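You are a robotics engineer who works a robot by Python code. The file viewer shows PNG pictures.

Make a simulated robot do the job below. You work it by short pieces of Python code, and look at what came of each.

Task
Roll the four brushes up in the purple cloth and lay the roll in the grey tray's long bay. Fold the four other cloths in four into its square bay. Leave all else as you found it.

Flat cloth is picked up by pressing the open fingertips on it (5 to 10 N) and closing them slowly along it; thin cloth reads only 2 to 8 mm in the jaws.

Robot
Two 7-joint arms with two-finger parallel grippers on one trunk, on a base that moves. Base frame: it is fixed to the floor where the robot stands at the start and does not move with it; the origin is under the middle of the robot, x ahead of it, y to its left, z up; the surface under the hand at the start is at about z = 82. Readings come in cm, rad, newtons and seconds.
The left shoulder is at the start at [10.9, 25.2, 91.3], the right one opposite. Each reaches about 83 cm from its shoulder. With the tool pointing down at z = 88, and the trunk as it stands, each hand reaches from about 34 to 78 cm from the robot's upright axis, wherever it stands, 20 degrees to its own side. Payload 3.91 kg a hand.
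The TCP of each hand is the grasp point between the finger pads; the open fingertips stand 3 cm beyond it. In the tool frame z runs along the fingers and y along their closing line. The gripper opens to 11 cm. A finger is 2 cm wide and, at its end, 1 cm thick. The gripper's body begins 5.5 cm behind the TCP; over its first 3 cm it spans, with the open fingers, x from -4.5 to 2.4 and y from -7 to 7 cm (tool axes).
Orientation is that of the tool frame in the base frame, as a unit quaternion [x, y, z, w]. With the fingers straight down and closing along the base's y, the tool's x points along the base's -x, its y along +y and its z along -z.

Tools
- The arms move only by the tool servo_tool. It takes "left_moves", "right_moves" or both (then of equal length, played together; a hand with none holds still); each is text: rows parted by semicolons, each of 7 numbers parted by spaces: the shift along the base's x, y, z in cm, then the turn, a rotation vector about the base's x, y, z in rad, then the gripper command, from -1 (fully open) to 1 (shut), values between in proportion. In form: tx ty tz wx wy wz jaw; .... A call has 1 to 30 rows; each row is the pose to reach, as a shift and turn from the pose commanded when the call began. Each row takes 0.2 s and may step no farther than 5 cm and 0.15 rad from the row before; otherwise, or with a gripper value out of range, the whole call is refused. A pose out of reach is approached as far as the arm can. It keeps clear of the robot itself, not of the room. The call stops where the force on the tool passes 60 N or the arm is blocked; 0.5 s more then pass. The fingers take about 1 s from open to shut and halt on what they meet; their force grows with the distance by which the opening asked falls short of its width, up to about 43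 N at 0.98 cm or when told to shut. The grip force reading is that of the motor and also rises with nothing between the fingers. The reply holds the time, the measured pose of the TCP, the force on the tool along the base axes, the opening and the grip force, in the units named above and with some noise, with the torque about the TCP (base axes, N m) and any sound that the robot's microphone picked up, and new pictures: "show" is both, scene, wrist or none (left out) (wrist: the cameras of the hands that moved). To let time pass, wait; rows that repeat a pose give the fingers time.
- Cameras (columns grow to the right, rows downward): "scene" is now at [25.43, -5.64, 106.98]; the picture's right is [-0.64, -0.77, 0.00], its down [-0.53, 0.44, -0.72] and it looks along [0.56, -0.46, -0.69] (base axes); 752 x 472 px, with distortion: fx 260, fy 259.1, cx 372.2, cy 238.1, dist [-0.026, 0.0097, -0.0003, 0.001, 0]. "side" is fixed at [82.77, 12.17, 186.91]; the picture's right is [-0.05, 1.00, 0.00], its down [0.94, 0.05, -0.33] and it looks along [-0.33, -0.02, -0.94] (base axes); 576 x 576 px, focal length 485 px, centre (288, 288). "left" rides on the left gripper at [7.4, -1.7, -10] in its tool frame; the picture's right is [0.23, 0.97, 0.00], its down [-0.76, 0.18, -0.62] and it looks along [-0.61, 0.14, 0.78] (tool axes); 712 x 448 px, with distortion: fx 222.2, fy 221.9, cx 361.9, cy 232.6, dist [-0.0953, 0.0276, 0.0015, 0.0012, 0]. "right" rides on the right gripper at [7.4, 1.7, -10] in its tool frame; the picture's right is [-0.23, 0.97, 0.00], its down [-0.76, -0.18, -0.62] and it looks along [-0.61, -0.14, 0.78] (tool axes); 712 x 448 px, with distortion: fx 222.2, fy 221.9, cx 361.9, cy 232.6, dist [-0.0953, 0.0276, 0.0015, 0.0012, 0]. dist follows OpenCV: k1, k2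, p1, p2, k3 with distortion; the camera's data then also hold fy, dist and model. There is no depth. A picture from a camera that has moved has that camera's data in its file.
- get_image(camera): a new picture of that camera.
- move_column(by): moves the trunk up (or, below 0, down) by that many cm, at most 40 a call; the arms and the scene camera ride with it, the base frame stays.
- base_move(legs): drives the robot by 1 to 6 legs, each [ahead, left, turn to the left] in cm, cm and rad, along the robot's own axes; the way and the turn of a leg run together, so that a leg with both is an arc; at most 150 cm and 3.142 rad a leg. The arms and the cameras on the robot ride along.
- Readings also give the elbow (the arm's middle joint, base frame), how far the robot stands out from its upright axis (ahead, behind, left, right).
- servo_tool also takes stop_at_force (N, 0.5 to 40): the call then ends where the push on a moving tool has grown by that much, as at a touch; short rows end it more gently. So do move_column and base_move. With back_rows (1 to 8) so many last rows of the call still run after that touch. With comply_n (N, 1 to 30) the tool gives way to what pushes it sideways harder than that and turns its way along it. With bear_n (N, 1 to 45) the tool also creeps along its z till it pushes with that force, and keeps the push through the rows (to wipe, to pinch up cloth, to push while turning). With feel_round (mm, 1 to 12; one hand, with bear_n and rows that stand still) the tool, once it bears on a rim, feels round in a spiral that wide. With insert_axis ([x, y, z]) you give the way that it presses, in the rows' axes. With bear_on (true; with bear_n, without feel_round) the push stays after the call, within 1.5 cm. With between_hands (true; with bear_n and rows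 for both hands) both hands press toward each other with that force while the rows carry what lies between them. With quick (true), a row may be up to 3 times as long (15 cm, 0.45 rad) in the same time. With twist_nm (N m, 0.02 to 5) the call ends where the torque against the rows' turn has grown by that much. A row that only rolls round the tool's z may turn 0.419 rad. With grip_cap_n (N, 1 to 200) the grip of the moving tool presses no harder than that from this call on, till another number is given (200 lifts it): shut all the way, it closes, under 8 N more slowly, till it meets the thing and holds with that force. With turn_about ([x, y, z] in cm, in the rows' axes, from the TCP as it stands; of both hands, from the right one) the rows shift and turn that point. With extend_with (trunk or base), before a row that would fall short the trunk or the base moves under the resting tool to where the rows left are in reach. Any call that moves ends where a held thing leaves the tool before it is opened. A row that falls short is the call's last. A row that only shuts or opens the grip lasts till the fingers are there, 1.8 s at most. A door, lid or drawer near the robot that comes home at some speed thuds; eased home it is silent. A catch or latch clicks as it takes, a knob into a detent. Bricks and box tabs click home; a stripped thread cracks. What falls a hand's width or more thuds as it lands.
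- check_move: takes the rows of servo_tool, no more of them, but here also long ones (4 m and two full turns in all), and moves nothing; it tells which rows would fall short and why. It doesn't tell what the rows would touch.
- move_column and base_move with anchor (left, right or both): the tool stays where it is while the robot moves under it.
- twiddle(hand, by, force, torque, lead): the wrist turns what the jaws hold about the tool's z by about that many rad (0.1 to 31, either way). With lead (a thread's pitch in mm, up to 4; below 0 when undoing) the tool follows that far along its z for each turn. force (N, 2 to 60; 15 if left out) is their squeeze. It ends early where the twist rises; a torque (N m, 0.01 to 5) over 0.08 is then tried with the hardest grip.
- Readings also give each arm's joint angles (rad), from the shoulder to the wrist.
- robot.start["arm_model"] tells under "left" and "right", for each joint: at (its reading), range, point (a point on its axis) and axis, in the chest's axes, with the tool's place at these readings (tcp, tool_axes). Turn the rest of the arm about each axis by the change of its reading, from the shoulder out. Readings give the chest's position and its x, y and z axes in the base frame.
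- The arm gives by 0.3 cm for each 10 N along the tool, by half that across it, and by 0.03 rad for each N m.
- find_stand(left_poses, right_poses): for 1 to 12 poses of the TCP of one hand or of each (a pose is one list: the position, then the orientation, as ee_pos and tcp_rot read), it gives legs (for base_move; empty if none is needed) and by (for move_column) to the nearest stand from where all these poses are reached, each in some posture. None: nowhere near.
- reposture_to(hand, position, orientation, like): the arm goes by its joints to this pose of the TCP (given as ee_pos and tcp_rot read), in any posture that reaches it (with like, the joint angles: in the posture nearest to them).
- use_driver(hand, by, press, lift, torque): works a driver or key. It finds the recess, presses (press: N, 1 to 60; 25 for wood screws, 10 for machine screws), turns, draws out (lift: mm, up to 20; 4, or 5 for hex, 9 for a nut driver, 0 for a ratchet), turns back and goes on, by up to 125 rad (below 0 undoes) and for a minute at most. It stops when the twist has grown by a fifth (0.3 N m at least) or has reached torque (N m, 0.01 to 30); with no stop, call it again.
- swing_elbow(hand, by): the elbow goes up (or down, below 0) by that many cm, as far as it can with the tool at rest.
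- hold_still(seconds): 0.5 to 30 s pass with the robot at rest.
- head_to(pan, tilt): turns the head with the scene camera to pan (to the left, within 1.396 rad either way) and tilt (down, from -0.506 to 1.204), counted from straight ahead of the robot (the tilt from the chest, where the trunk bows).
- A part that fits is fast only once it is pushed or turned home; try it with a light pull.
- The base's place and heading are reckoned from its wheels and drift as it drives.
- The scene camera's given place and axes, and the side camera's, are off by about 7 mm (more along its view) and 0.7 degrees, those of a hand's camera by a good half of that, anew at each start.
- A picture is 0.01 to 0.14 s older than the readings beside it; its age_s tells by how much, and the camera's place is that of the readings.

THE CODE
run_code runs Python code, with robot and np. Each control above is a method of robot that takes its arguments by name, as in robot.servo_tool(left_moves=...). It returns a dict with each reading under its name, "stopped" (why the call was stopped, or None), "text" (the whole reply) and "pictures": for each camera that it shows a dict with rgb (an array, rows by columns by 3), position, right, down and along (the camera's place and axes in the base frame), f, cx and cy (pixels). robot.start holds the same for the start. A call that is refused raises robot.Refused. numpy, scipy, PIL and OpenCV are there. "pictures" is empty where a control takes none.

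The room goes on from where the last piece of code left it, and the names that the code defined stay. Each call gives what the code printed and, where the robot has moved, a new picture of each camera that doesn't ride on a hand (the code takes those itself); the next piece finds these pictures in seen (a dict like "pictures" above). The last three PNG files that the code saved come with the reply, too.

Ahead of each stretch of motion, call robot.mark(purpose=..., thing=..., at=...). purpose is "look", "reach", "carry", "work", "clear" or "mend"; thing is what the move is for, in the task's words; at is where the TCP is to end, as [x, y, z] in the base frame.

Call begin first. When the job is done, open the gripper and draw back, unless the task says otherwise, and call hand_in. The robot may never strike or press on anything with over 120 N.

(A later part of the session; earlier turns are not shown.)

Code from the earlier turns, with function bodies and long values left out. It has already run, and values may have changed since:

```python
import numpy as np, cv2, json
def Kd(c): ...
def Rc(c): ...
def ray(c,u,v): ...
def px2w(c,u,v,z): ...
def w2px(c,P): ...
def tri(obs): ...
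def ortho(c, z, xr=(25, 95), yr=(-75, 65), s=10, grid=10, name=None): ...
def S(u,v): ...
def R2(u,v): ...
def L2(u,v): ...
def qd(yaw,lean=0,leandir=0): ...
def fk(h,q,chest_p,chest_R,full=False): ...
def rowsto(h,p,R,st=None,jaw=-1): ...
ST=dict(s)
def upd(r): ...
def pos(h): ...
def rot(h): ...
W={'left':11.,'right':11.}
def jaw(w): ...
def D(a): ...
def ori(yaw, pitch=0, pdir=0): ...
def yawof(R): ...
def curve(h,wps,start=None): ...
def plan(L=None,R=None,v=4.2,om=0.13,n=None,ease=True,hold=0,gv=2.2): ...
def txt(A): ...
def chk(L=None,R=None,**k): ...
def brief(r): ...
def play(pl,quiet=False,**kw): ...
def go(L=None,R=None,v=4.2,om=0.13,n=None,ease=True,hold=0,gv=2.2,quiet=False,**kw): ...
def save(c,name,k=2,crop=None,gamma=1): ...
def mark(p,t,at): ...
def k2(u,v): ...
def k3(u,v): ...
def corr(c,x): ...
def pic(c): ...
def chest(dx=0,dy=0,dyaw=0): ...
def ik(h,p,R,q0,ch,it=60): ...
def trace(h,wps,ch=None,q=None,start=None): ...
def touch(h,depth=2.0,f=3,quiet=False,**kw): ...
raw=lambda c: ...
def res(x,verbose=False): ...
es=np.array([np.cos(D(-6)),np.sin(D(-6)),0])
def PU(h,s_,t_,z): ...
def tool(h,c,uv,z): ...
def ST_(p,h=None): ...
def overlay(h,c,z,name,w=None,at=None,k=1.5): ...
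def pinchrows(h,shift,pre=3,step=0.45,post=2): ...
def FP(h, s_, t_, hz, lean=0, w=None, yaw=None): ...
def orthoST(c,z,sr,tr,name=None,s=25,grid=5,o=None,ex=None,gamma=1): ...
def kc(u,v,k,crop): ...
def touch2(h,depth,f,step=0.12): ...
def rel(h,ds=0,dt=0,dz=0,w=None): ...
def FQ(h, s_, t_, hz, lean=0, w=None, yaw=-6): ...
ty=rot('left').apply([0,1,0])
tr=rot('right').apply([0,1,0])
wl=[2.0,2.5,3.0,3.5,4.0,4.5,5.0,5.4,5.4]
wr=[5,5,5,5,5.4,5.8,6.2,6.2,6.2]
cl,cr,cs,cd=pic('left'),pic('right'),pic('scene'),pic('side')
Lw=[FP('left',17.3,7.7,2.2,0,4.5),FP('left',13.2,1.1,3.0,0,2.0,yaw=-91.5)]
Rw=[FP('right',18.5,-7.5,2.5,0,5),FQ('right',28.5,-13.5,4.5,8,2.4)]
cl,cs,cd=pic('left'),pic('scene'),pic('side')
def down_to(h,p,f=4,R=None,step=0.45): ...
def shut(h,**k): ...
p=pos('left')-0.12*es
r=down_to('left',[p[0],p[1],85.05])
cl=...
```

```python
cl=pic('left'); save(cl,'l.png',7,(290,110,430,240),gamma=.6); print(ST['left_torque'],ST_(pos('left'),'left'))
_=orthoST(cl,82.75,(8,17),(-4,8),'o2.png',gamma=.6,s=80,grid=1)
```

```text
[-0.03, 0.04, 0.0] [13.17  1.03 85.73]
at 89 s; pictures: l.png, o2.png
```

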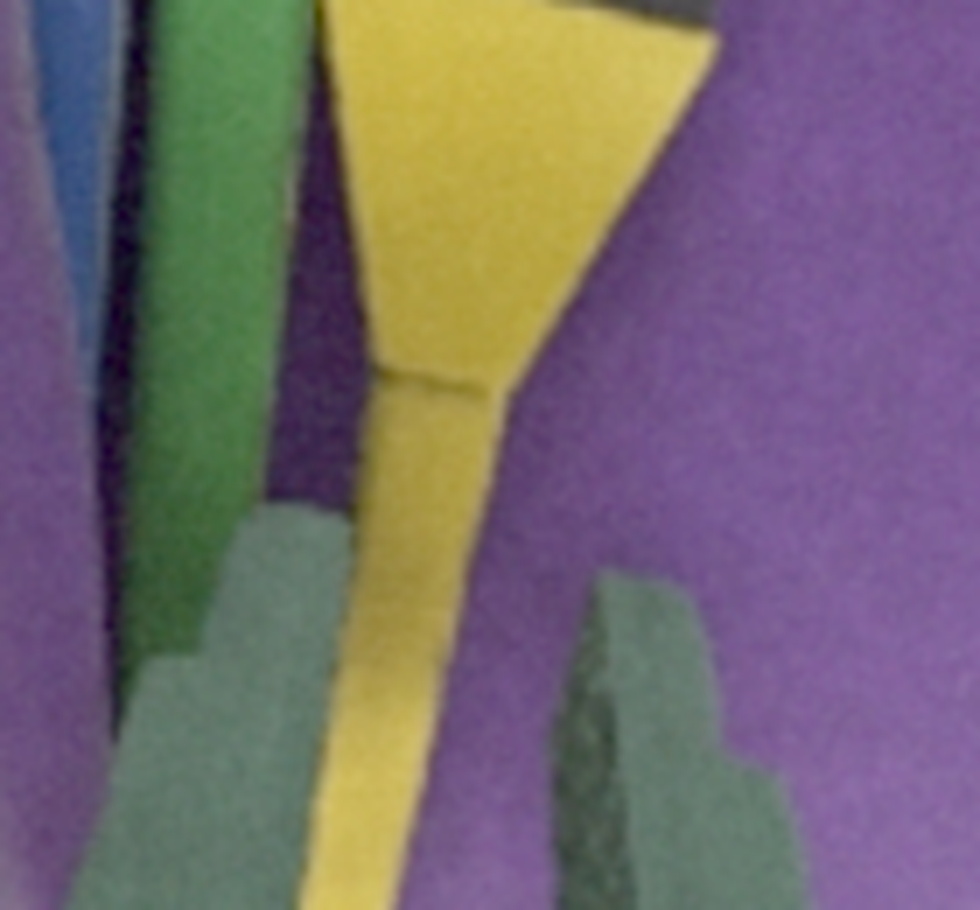

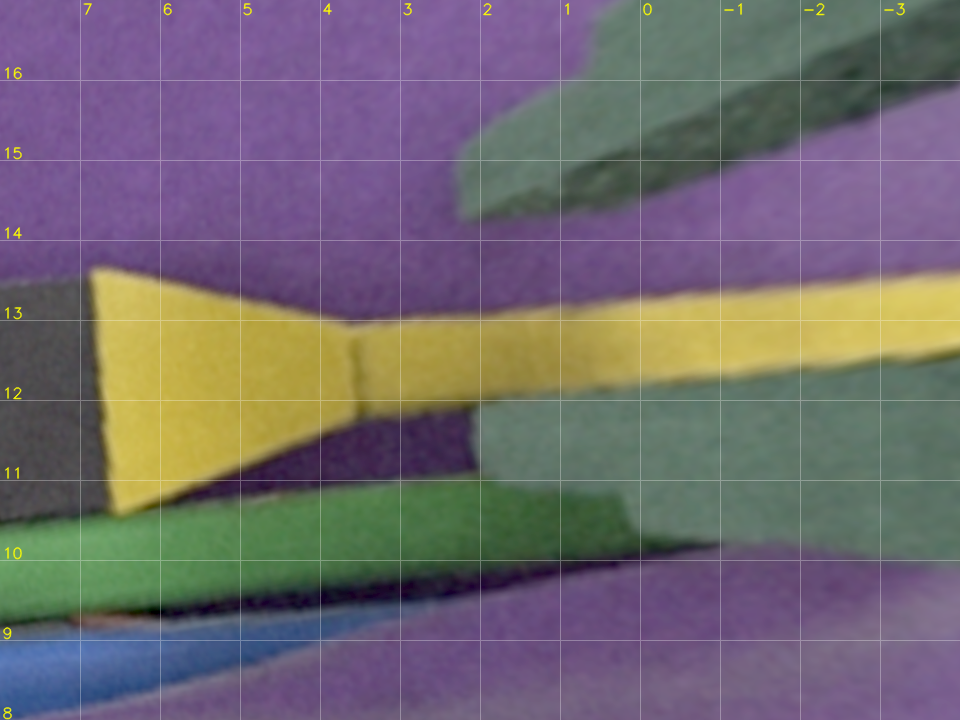

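```python
rows=np.array([rel('left',.15,0,-.06),rel('left',.35,0,-.12),rel('left',.45,0,-.3),rel('left',.45,0,-.5),rel('left',.45,0,-.68)])
r=play({'left':rows},stop_at_force=8)
if not r['stopped']:
    shut('left'); print(ST['left_grip_width'])
    mark('mend','yellow brush',FP('left',19.5,1.1,.4)[0])
    go(L=[(pos('left')+[0,0,1.6]+.3*es,None,None),FP('left',18.8,1.2,1.8),FP('left',19.5,1.2,.42)],v=2.5,quiet=True)
    pYe=pos('left').copy()
    go(L=[(None,None,2.17)],n=2,ease=False,hold=1,quiet=True)
    mark('mend','green brush',FP('left',11.2,-.7,.4)[0])
    go(L=[(pYe+[0,0,2],None,None),FP('left',13,-.4,3.2,yaw=-92.5),FP('left',11.35,-.7,3.0,yaw=-91.5)],v=3)
cl=pic('left'); overlay('left',cl,82.75,'l.png',k=2,w=ST['left_grip_width']);_=orthoST(cl,82.75,(4,22),(-6,14),'o2.png',gamma=.6,s=50,grid=1)
```

```text
t=90.9 stopped=stopped in row 5 (left hand): the force on the tool changed by as much as was asked; the commanded pose now lies on the row's line, as far along as the tool got
  L p=[68.96 -3.64 85.71] yaw=-91.8 F=[-0.1  0.4  1.2] w=2.17 g=0.5 q=[ 2.16  0.24 -1.78  1.62  1.63 -1.38 -0.23] el=[ 60.  25. 111.]
  R p=[ 81.41 -20.36  89.23] yaw=-5.9 F=[-0.3 -0.1 -0.1] w=2.51 g=0.0 q=[ 2.23  0.46 -1.81  1.41 -1.55  1.34 -2.09] el=[ 58. -43. 112.]
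  left joints allow a turn about the tool's z of: [2.618, -3.665]
  stopped in row 5 (left hand): the force on the tool changed by as much as was asked; the commanded pose now lies on the row's line, as far along as the tool got
at 91 s; pictures: scene, side, l.png, o2.png
```

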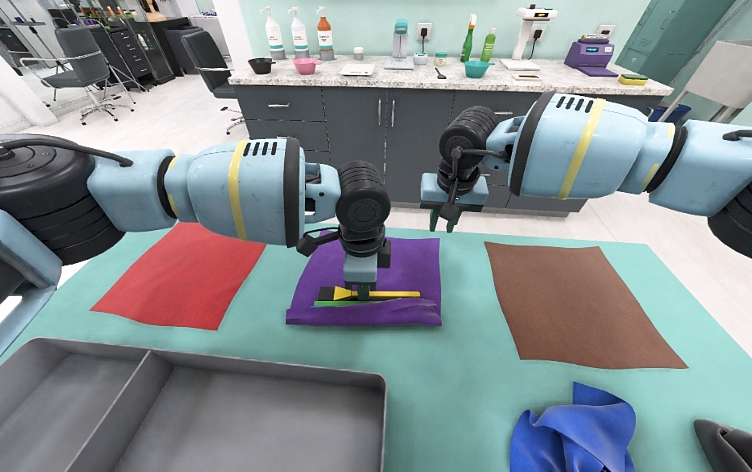

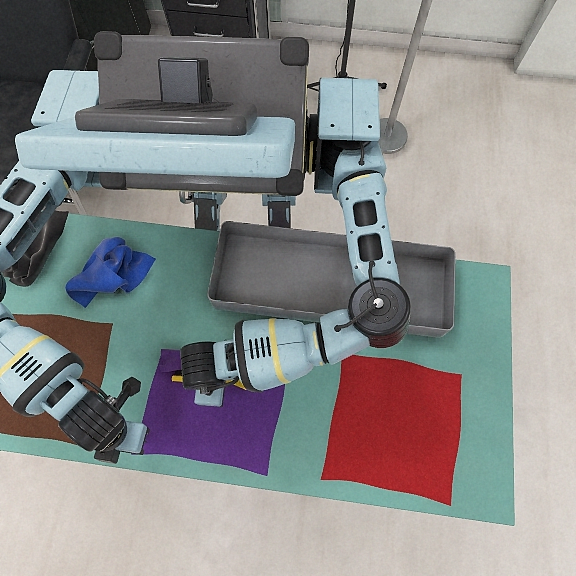

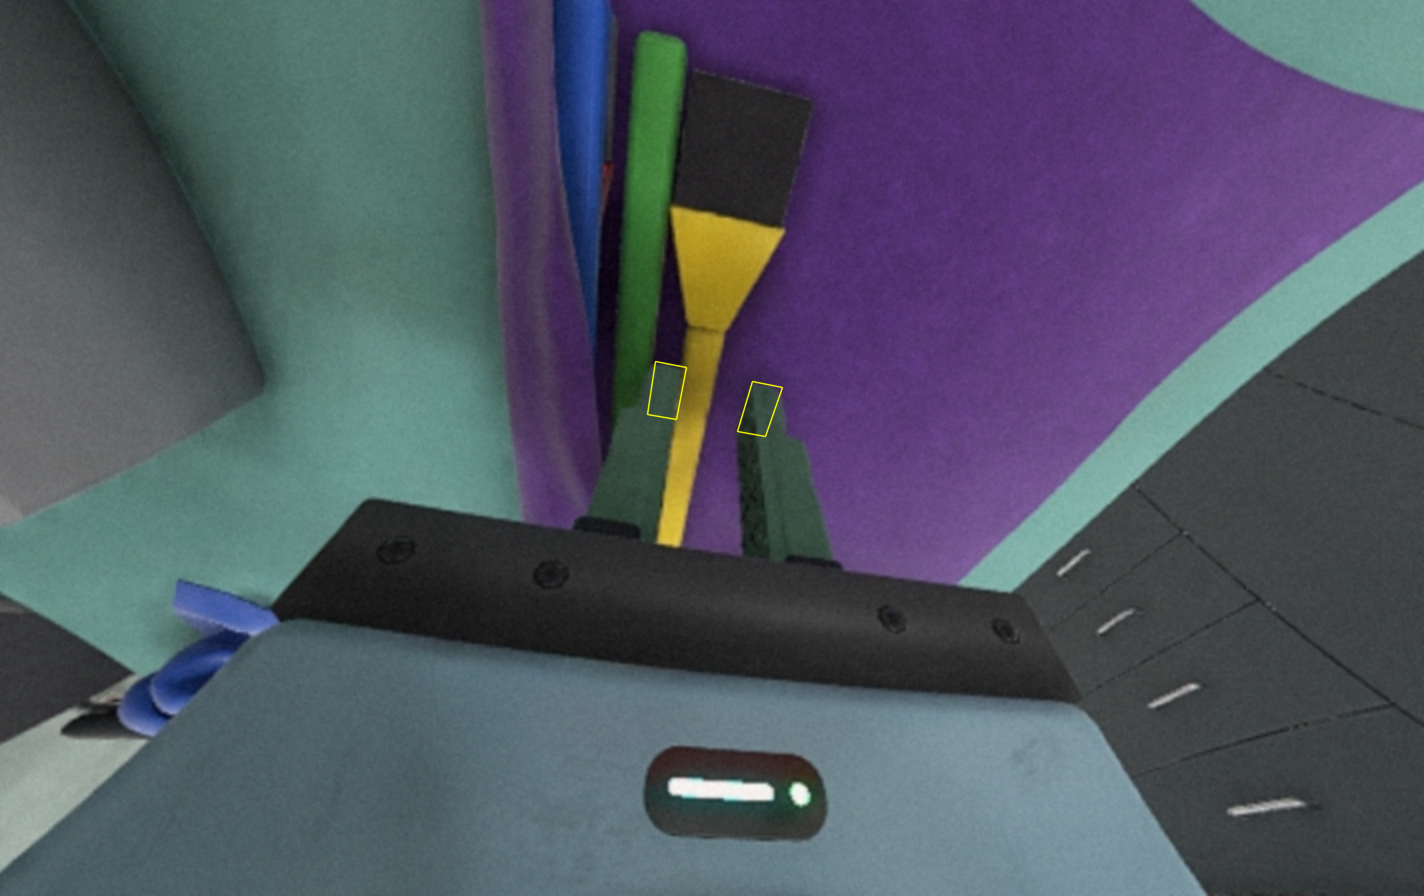

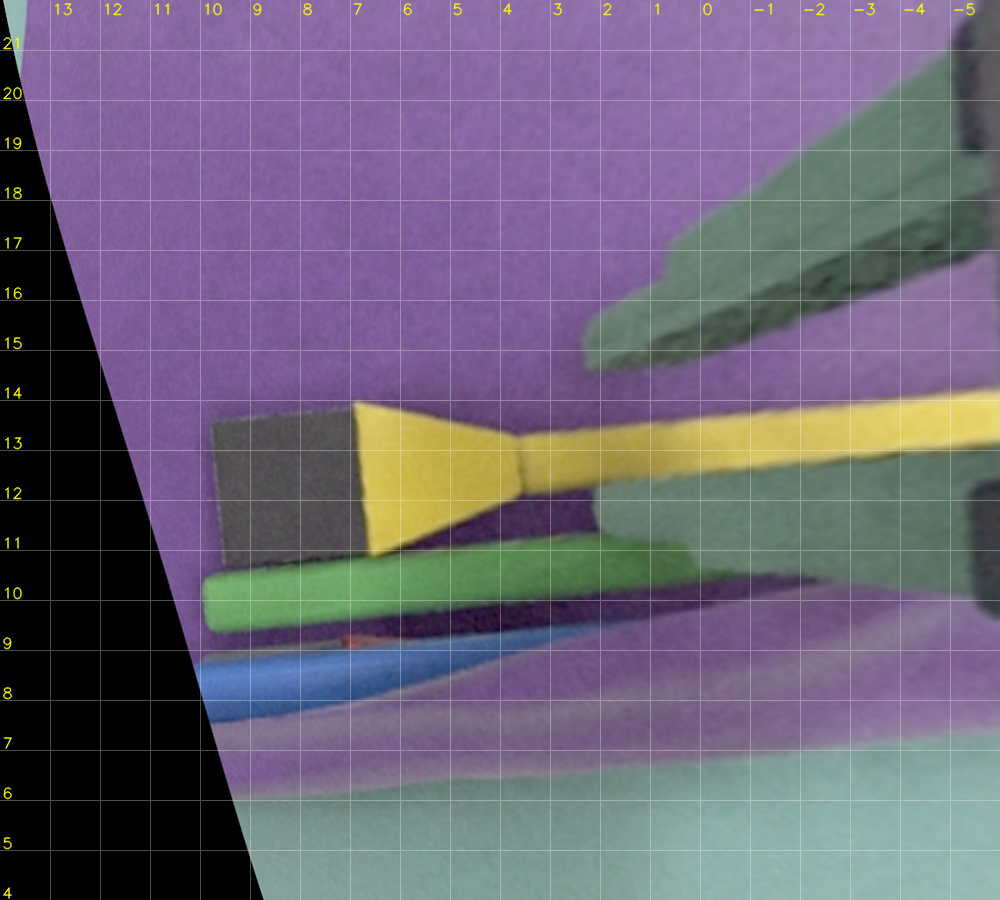

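```python
mark('mend','yellow and green brushes',pos('left')+6.4*es)
us=[0,.06,.16,.29,.43,.57,.71,.84,.94,1,1]
rows=np.array([np.r_[6.4*u*es+[0,0,-.03],0,0,D(-4.6)*u,W['left']] for u in us])
r=play({'left':rows},bear_n=3)
cl=pic('left'); overlay('left',cl,82.75,'l.png',k=2,w=ST['left_grip_width']);_=orthoST(cl,82.75,(4,24),(-6,14),'o2.png',gamma=.6,s=45,grid=1)
cs=pic('scene');_=orthoST(cs,82.8,(2,24),(-16,16),'o.png',gamma=.6,s=40)
```

```text
t=93.3 stopped=None
  L p=[75.3  -4.38 85.66] yaw=-96.2 F=[-0.3  0.9  3.1] w=2.17 g=0.4 q=[ 2.12  0.14 -1.75  1.31  1.65 -1.42 -0.53] el=[ 61.  22. 109.]
  R p=[ 81.42 -20.36  89.24] yaw=-5.9 F=[-0.4 -0.2 -0.1] w=2.51 g=0.1 q=[ 2.23  0.46 -1.81  1.41 -1.55  1.34 -2.09] el=[ 58. -43. 112.]
  left joints allow a turn about the tool's z of: [2.443, -3.491]
at 93 s; pictures: scene, side, l.png, o2.png, o.png
```

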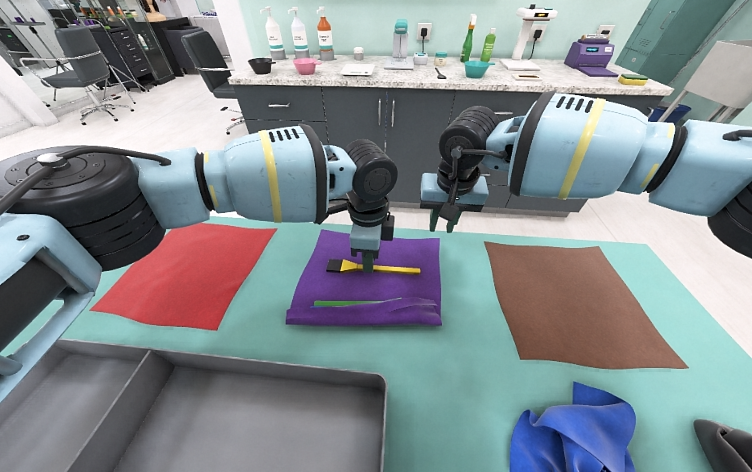

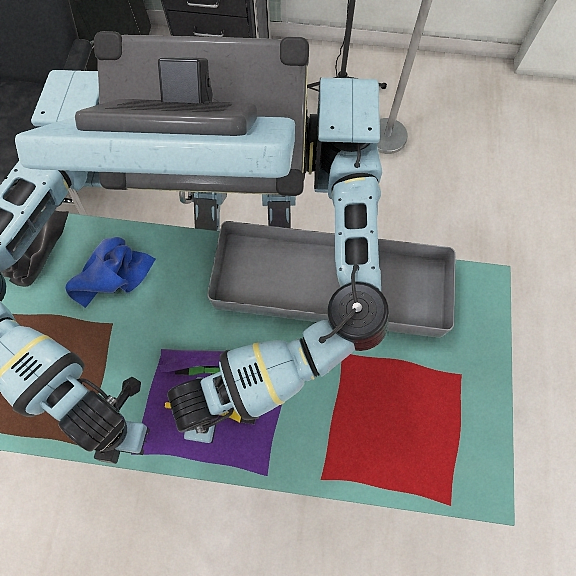

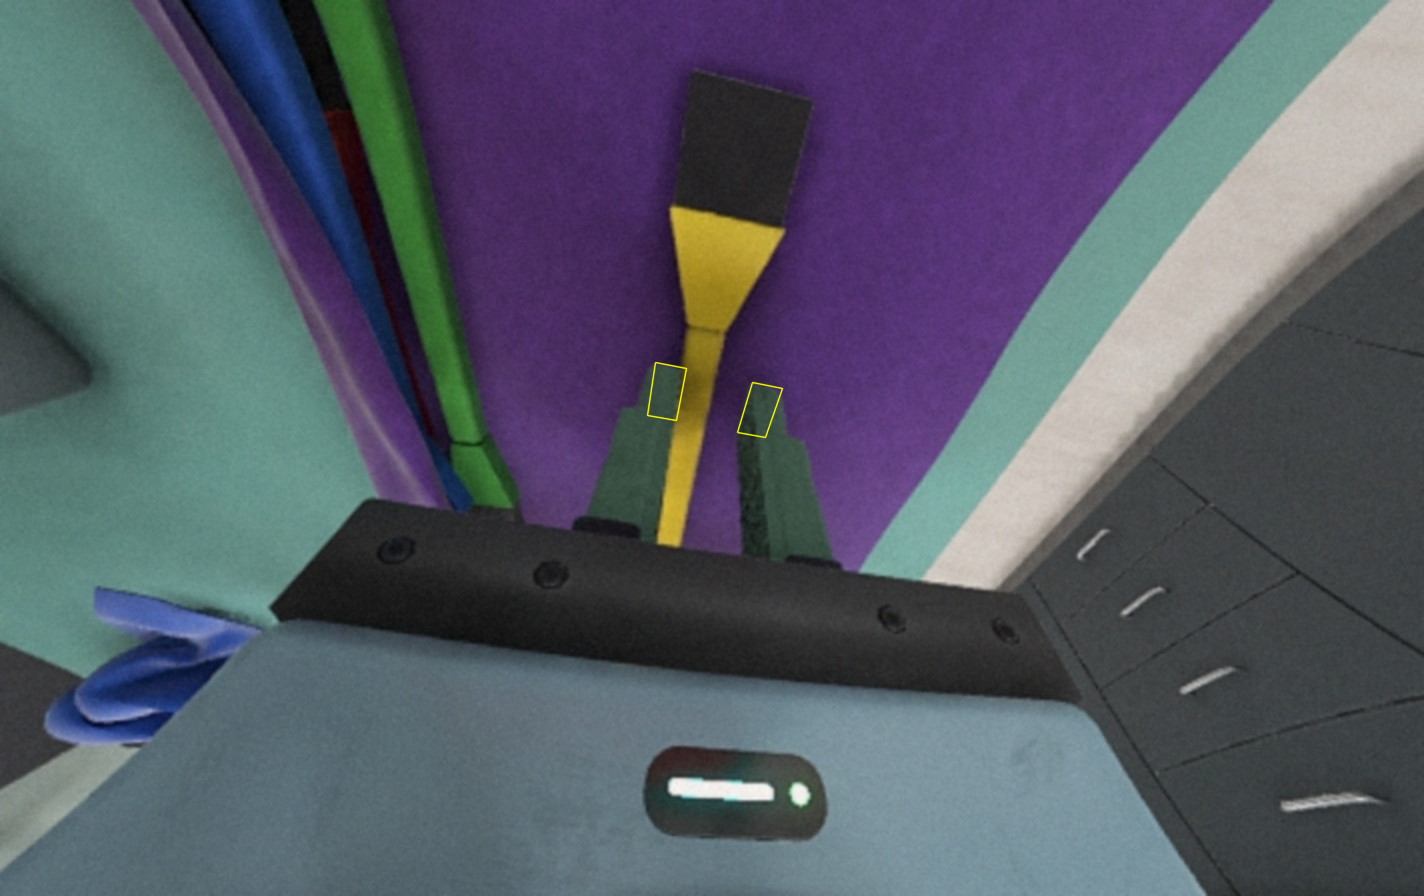

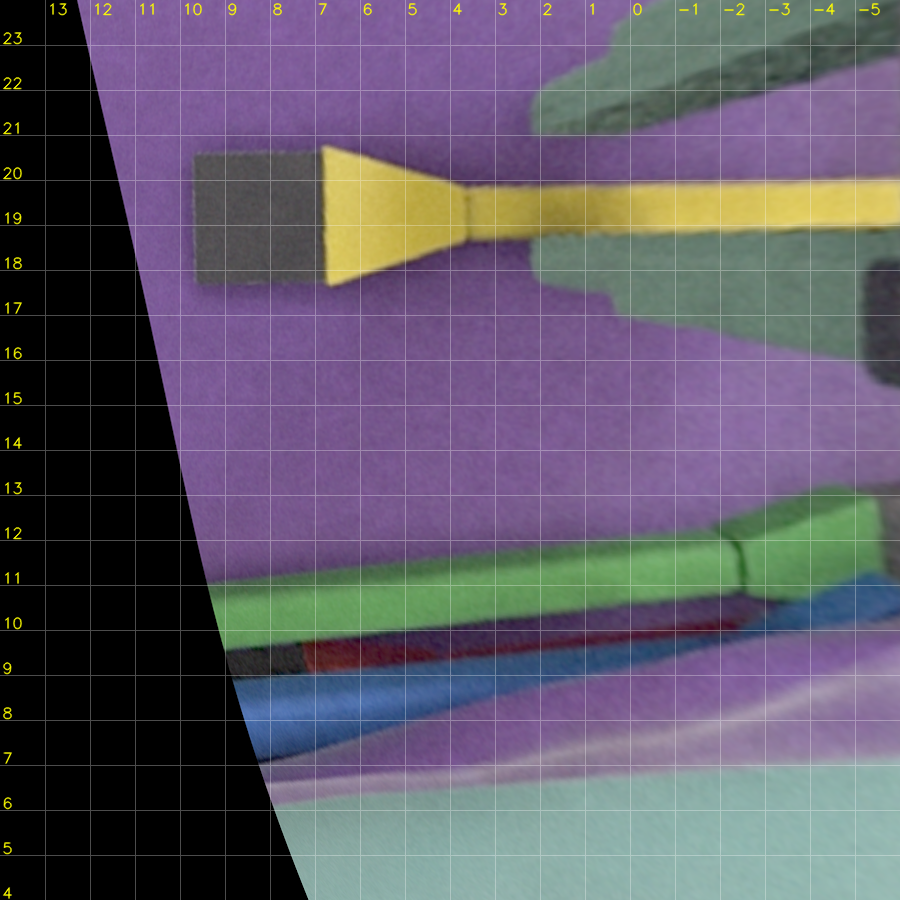

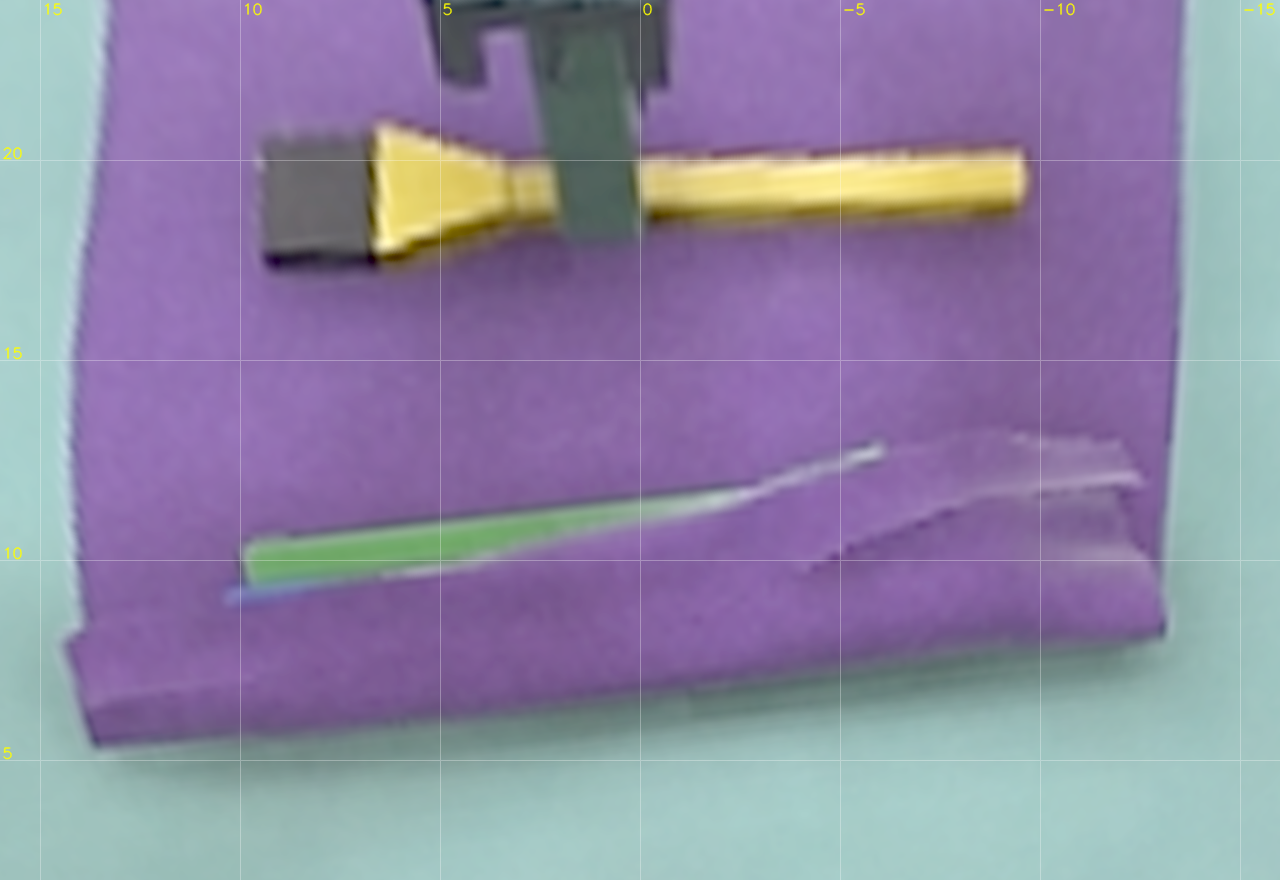

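```python
mark('mend','green brush',FP('left',17.4,0,1.05)[0])
go(L=[(pos('left')+[0,0,1.2],None,None),FP('left',13.5,.4,2.8,0,0.4,yaw=-93),FP('left',11.3,.2,2.6,0,0,yaw=-91.3),FP('left',11.3,.2,1.35,0,0,yaw=-91.3)],v=2.5,quiet=True)
us=[0,0,0,0,.06,.16,.29,.43,.57,.71,.84,.94,1,1]
rows=np.array([np.r_[6.0*u*es,0,0,D(-4.8)*u,0] for u in us])
r=play({'left':rows},bear_n=3)
cl=pic('left'); save(cl,'l.png');_=orthoST(cl,82.75,(4,24),(-6,14),'o2.png',gamma=.6,s=45,grid=1)
cs=pic('scene');_=orthoST(cs,82.8,(2,24),(-16,16),'o.png',gamma=.6,s=40)
```

```text
t=97.8 stopped=None
  L p=[72.64 -4.89 85.68] yaw=-96.2 F=[-0.4  0.6  2.9] w=0.00 g=0.4 q=[ 2.12  0.18 -1.74  1.45  1.61 -1.41 -0.41] el=[ 60.  23. 109.]
  R p=[ 81.42 -20.36  89.23] yaw=-5.9 F=[ 0.  -0.2 -0.1] w=2.51 g=0.0 q=[ 2.23  0.46 -1.81  1.41 -1.55  1.34 -2.09] el=[ 58. -43. 112.]
  left joints allow a turn about the tool's z of: [2.443, -3.491]
at 98 s; pictures: scene, side, l.png, o2.png, o.png
```

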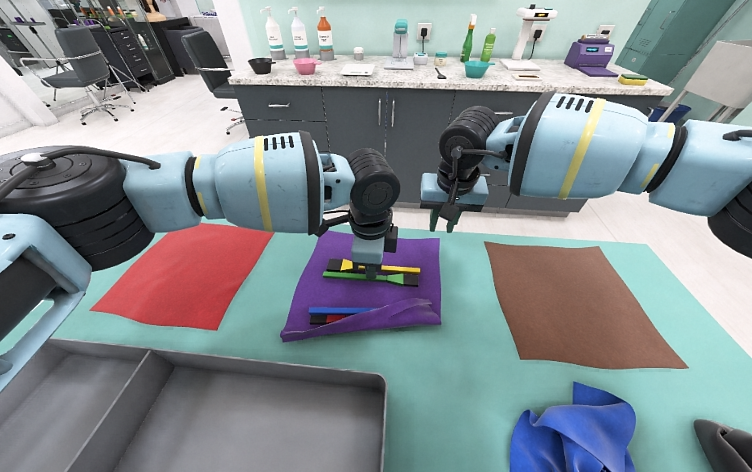

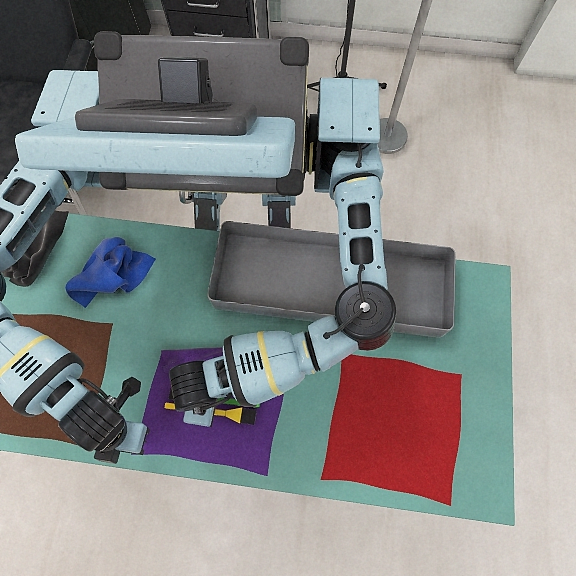

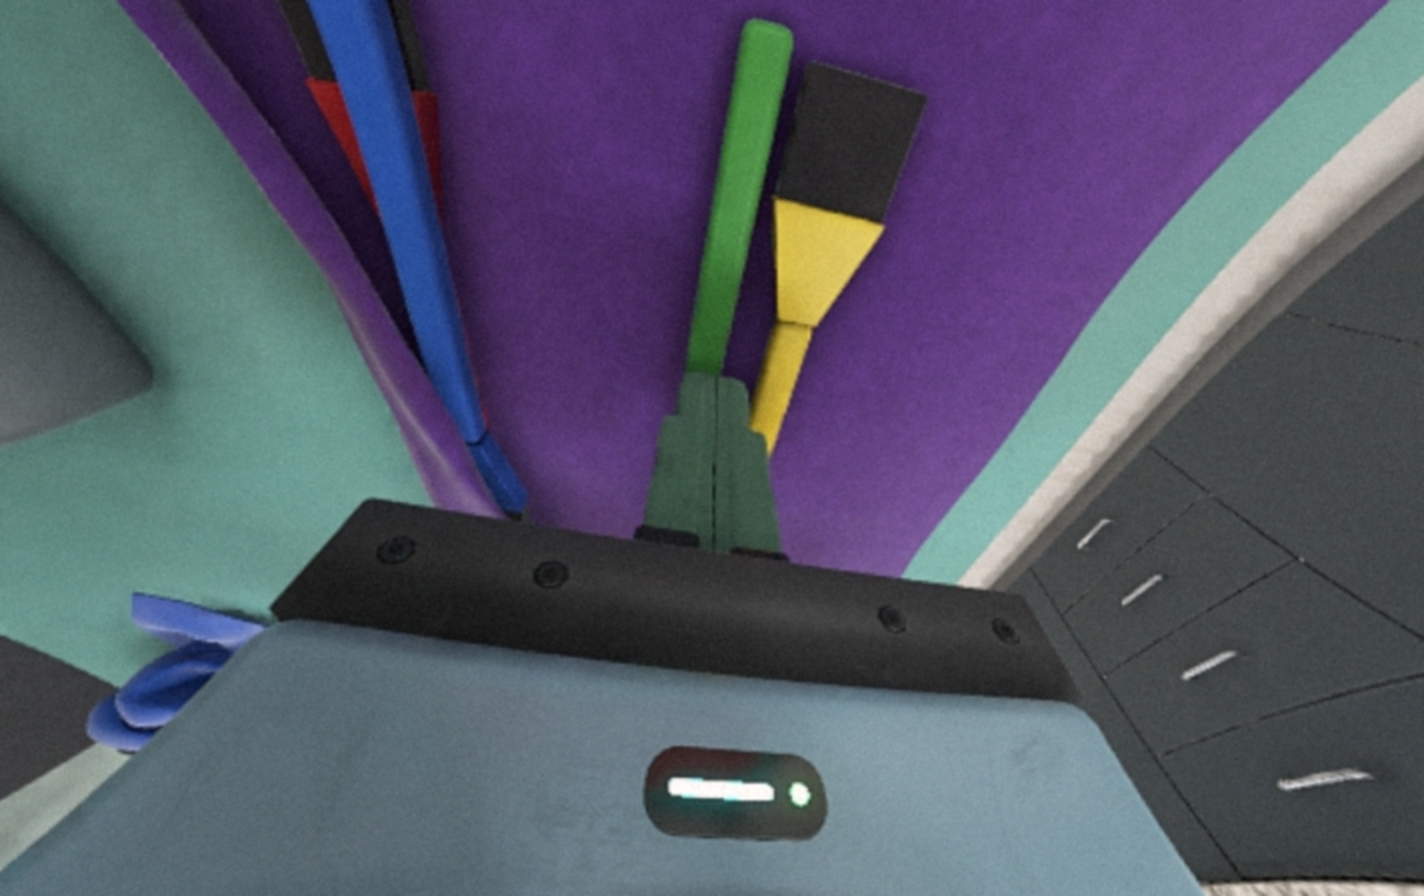

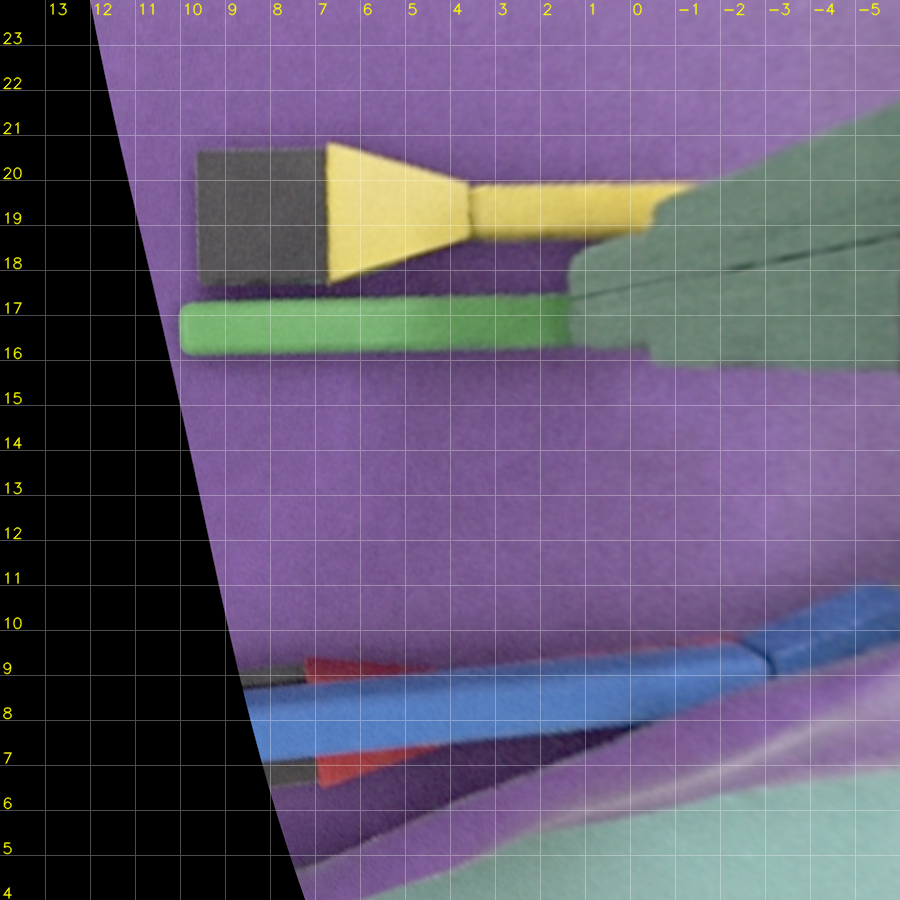

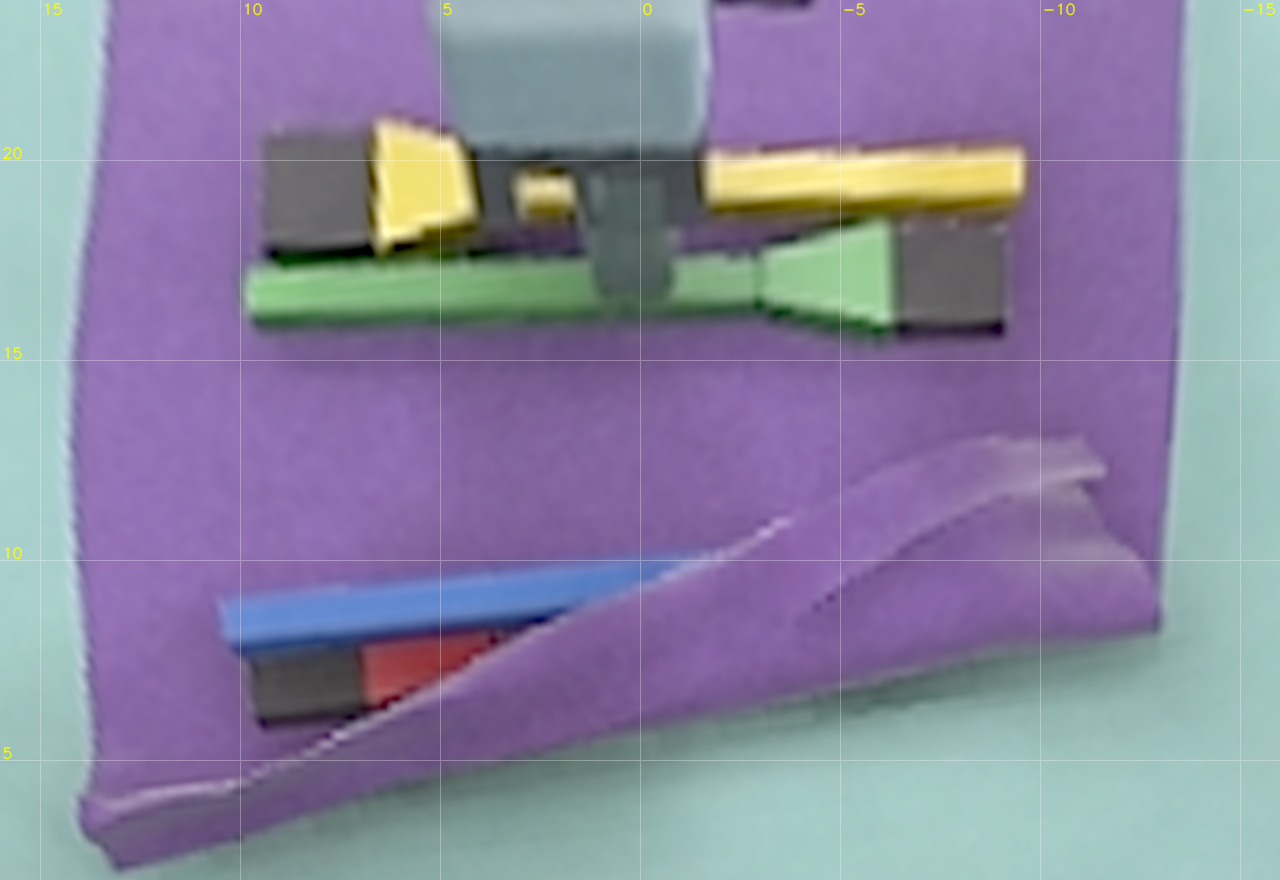

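```python
mark('mend','blue brush',FP('left',8.8,1.5,1.3)[0])
go(L=[(pos('left')+[0,0,1.5],None,0),FP('left',11,1.3,3.8,0,1.8,yaw=-92),FP('left',8.8,1.6,3.4,0,2.2,yaw=-91)],v=3)
cl=pic('left'); overlay('left',cl,83.75,'l.png',k=2,w=ST['left_grip_width']);_=orthoST(cl,83.75,(2,22),(-6,14),'o2.png',gamma=.6,s=45,grid=1)
```

```text
t=99.2 stopped=None
  L p=[64.34 -2.61 87.95] yaw=-90.8 F=[0.3 0.1 0. ] w=2.01 g=0.0 q=[ 2.18  0.32 -1.73  1.84  1.61 -1.42 -0.07] el=[ 60.  28. 111.]
  R p=[ 81.43 -20.37  89.19] yaw=-5.9 F=[ 0.1  0.  -0.1] w=2.51 g=0.2 q=[ 2.23  0.46 -1.81  1.41 -1.55  1.34 -2.09] el=[ 58. -43. 112.]
  left joints allow a turn about the tool's z of: [2.793, -3.142]
at 99 s; pictures: scene, side, l.png, o2.png
```

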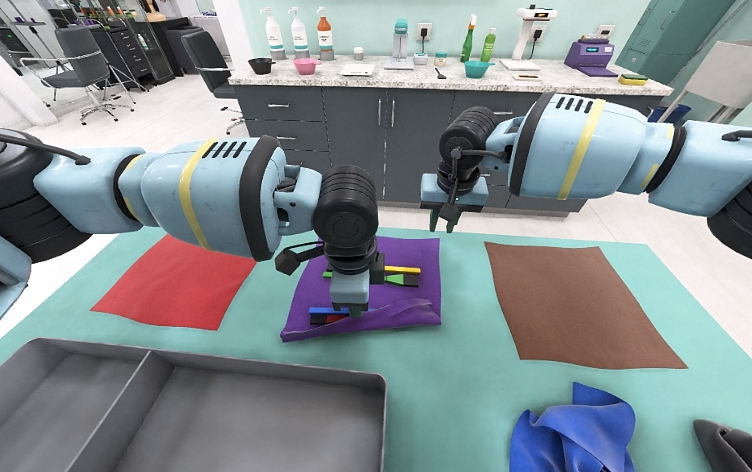

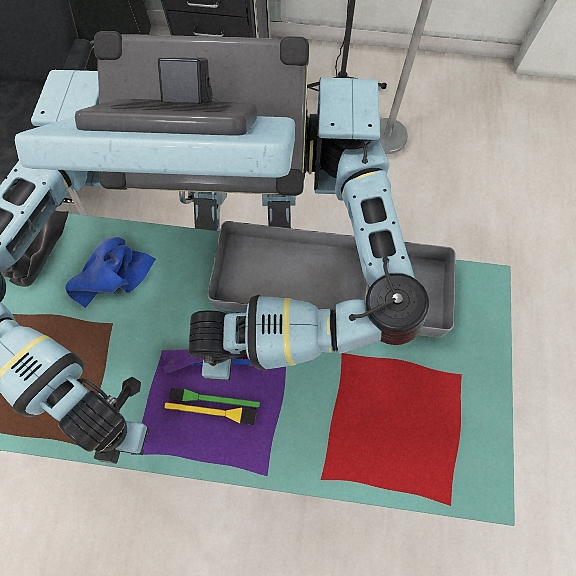

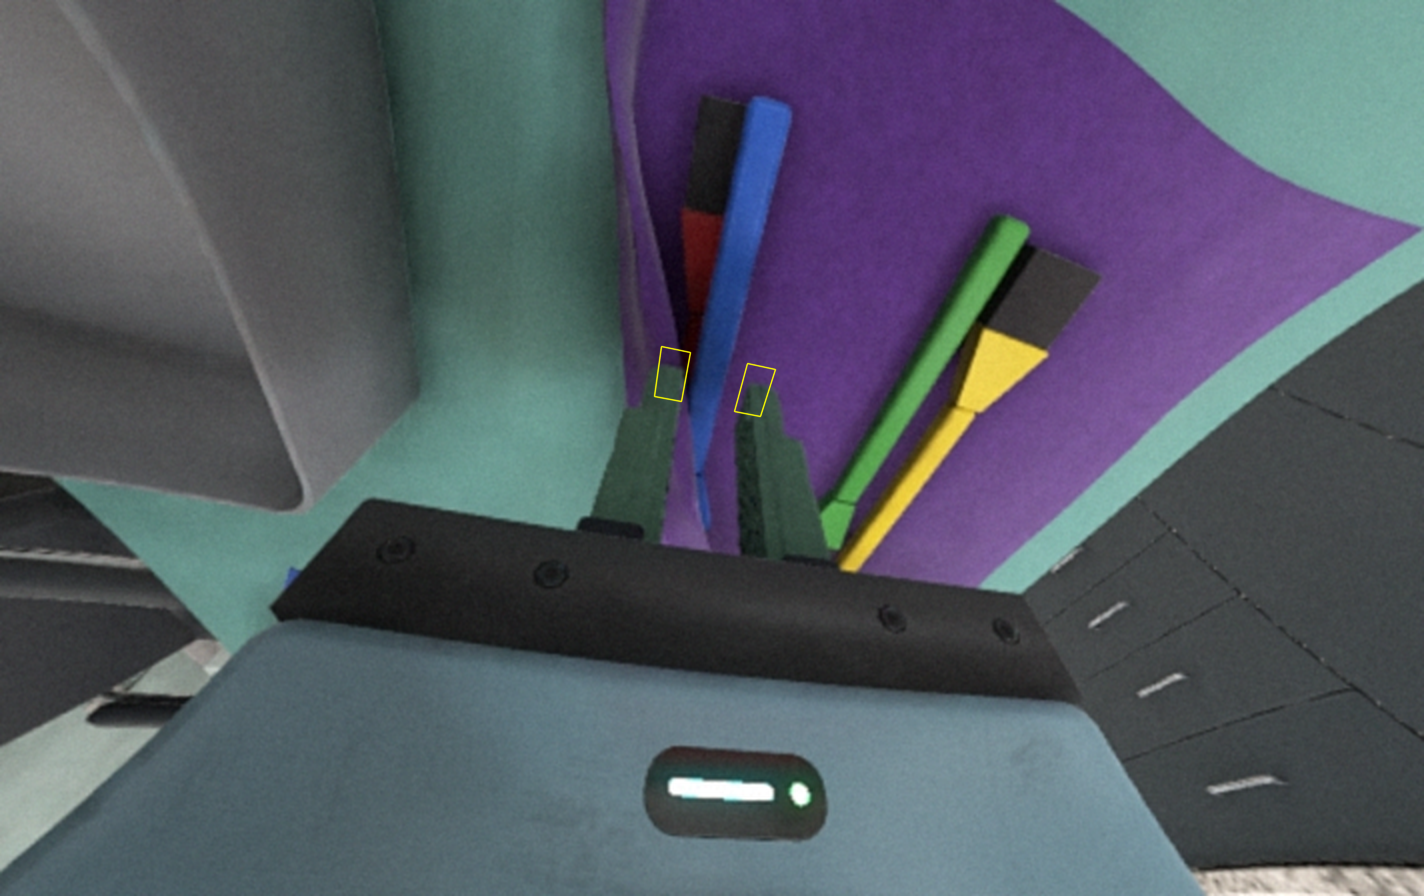

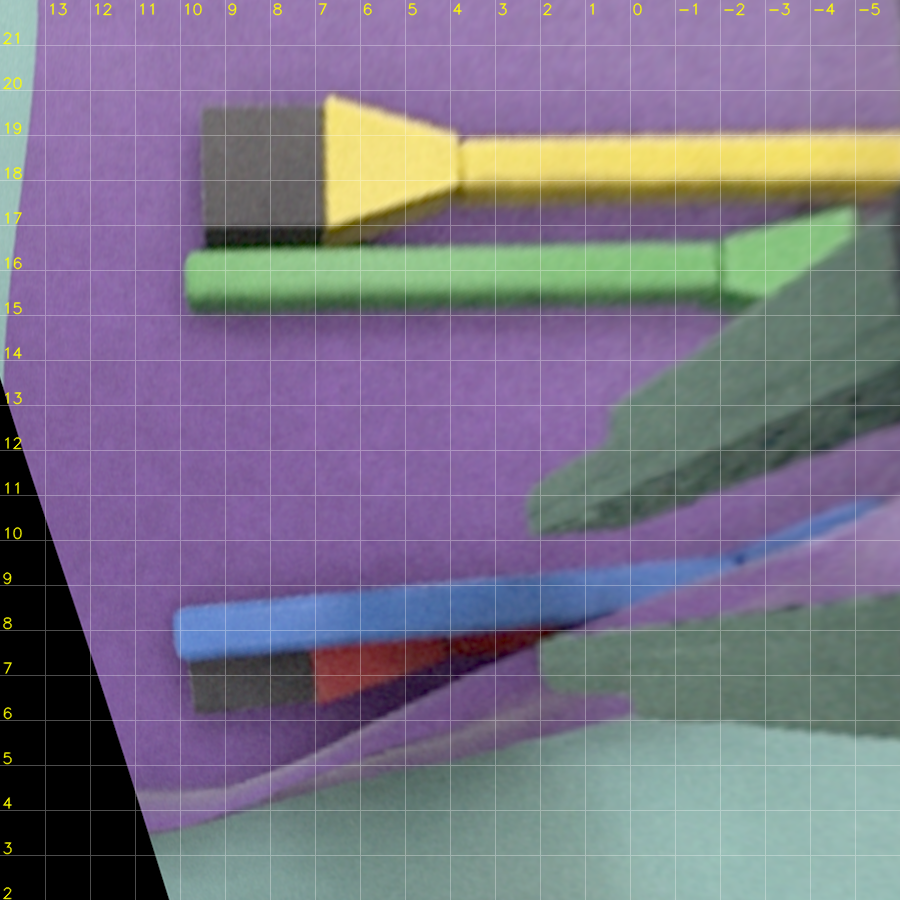

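```python
go(L=[FP('left',8.45,4.3,3.1,0,2.0,yaw=-91.2),FP('left',8.42,4.3,1.35,0,2.0,yaw=-91.2)],v=1.5,quiet=True)
shut('left'); print(ST['left_grip_width'],pos('left'))
pB0=pos('left').copy()
go(L=[FP('left',8.2,4.3,2.8,yaw=-92),FP('left',6.3,4.3,4.4,yaw=-94),FP('left',4.0,4.3,4.8,yaw=-96),FP('left',4.5,4.3,7,yaw=-96)],v=2)
cs=pic('scene');_=orthoST(cs,81.9,(-4,24),(-16,16),'o.png',gamma=.6,s=35);save(pic('left'),'l.png',1.5)
```

```text
1.1 [64.28  0.11 86.02]
t=104.1 stopped=None
  L p=[60.28  0.5  91.66] yaw=-96.3 F=[ 0.4  0.6 -0.3] w=1.10 g=21.9 q=[ 2.25  0.43 -1.68  2.05  1.67 -1.46 -0.08] el=[ 58.  31. 114.]
  R p=[ 81.43 -20.37  89.22] yaw=-5.9 F=[-0.3 -0.2  0. ] w=2.51 g=0.0 q=[ 2.23  0.46 -1.81  1.41 -1.55  1.34 -2.09] el=[ 58. -42. 112.]
  left joints allow a turn about the tool's z of: [2.793, -3.491]
at 104 s; pictures: scene, side, o.png, l.png
```

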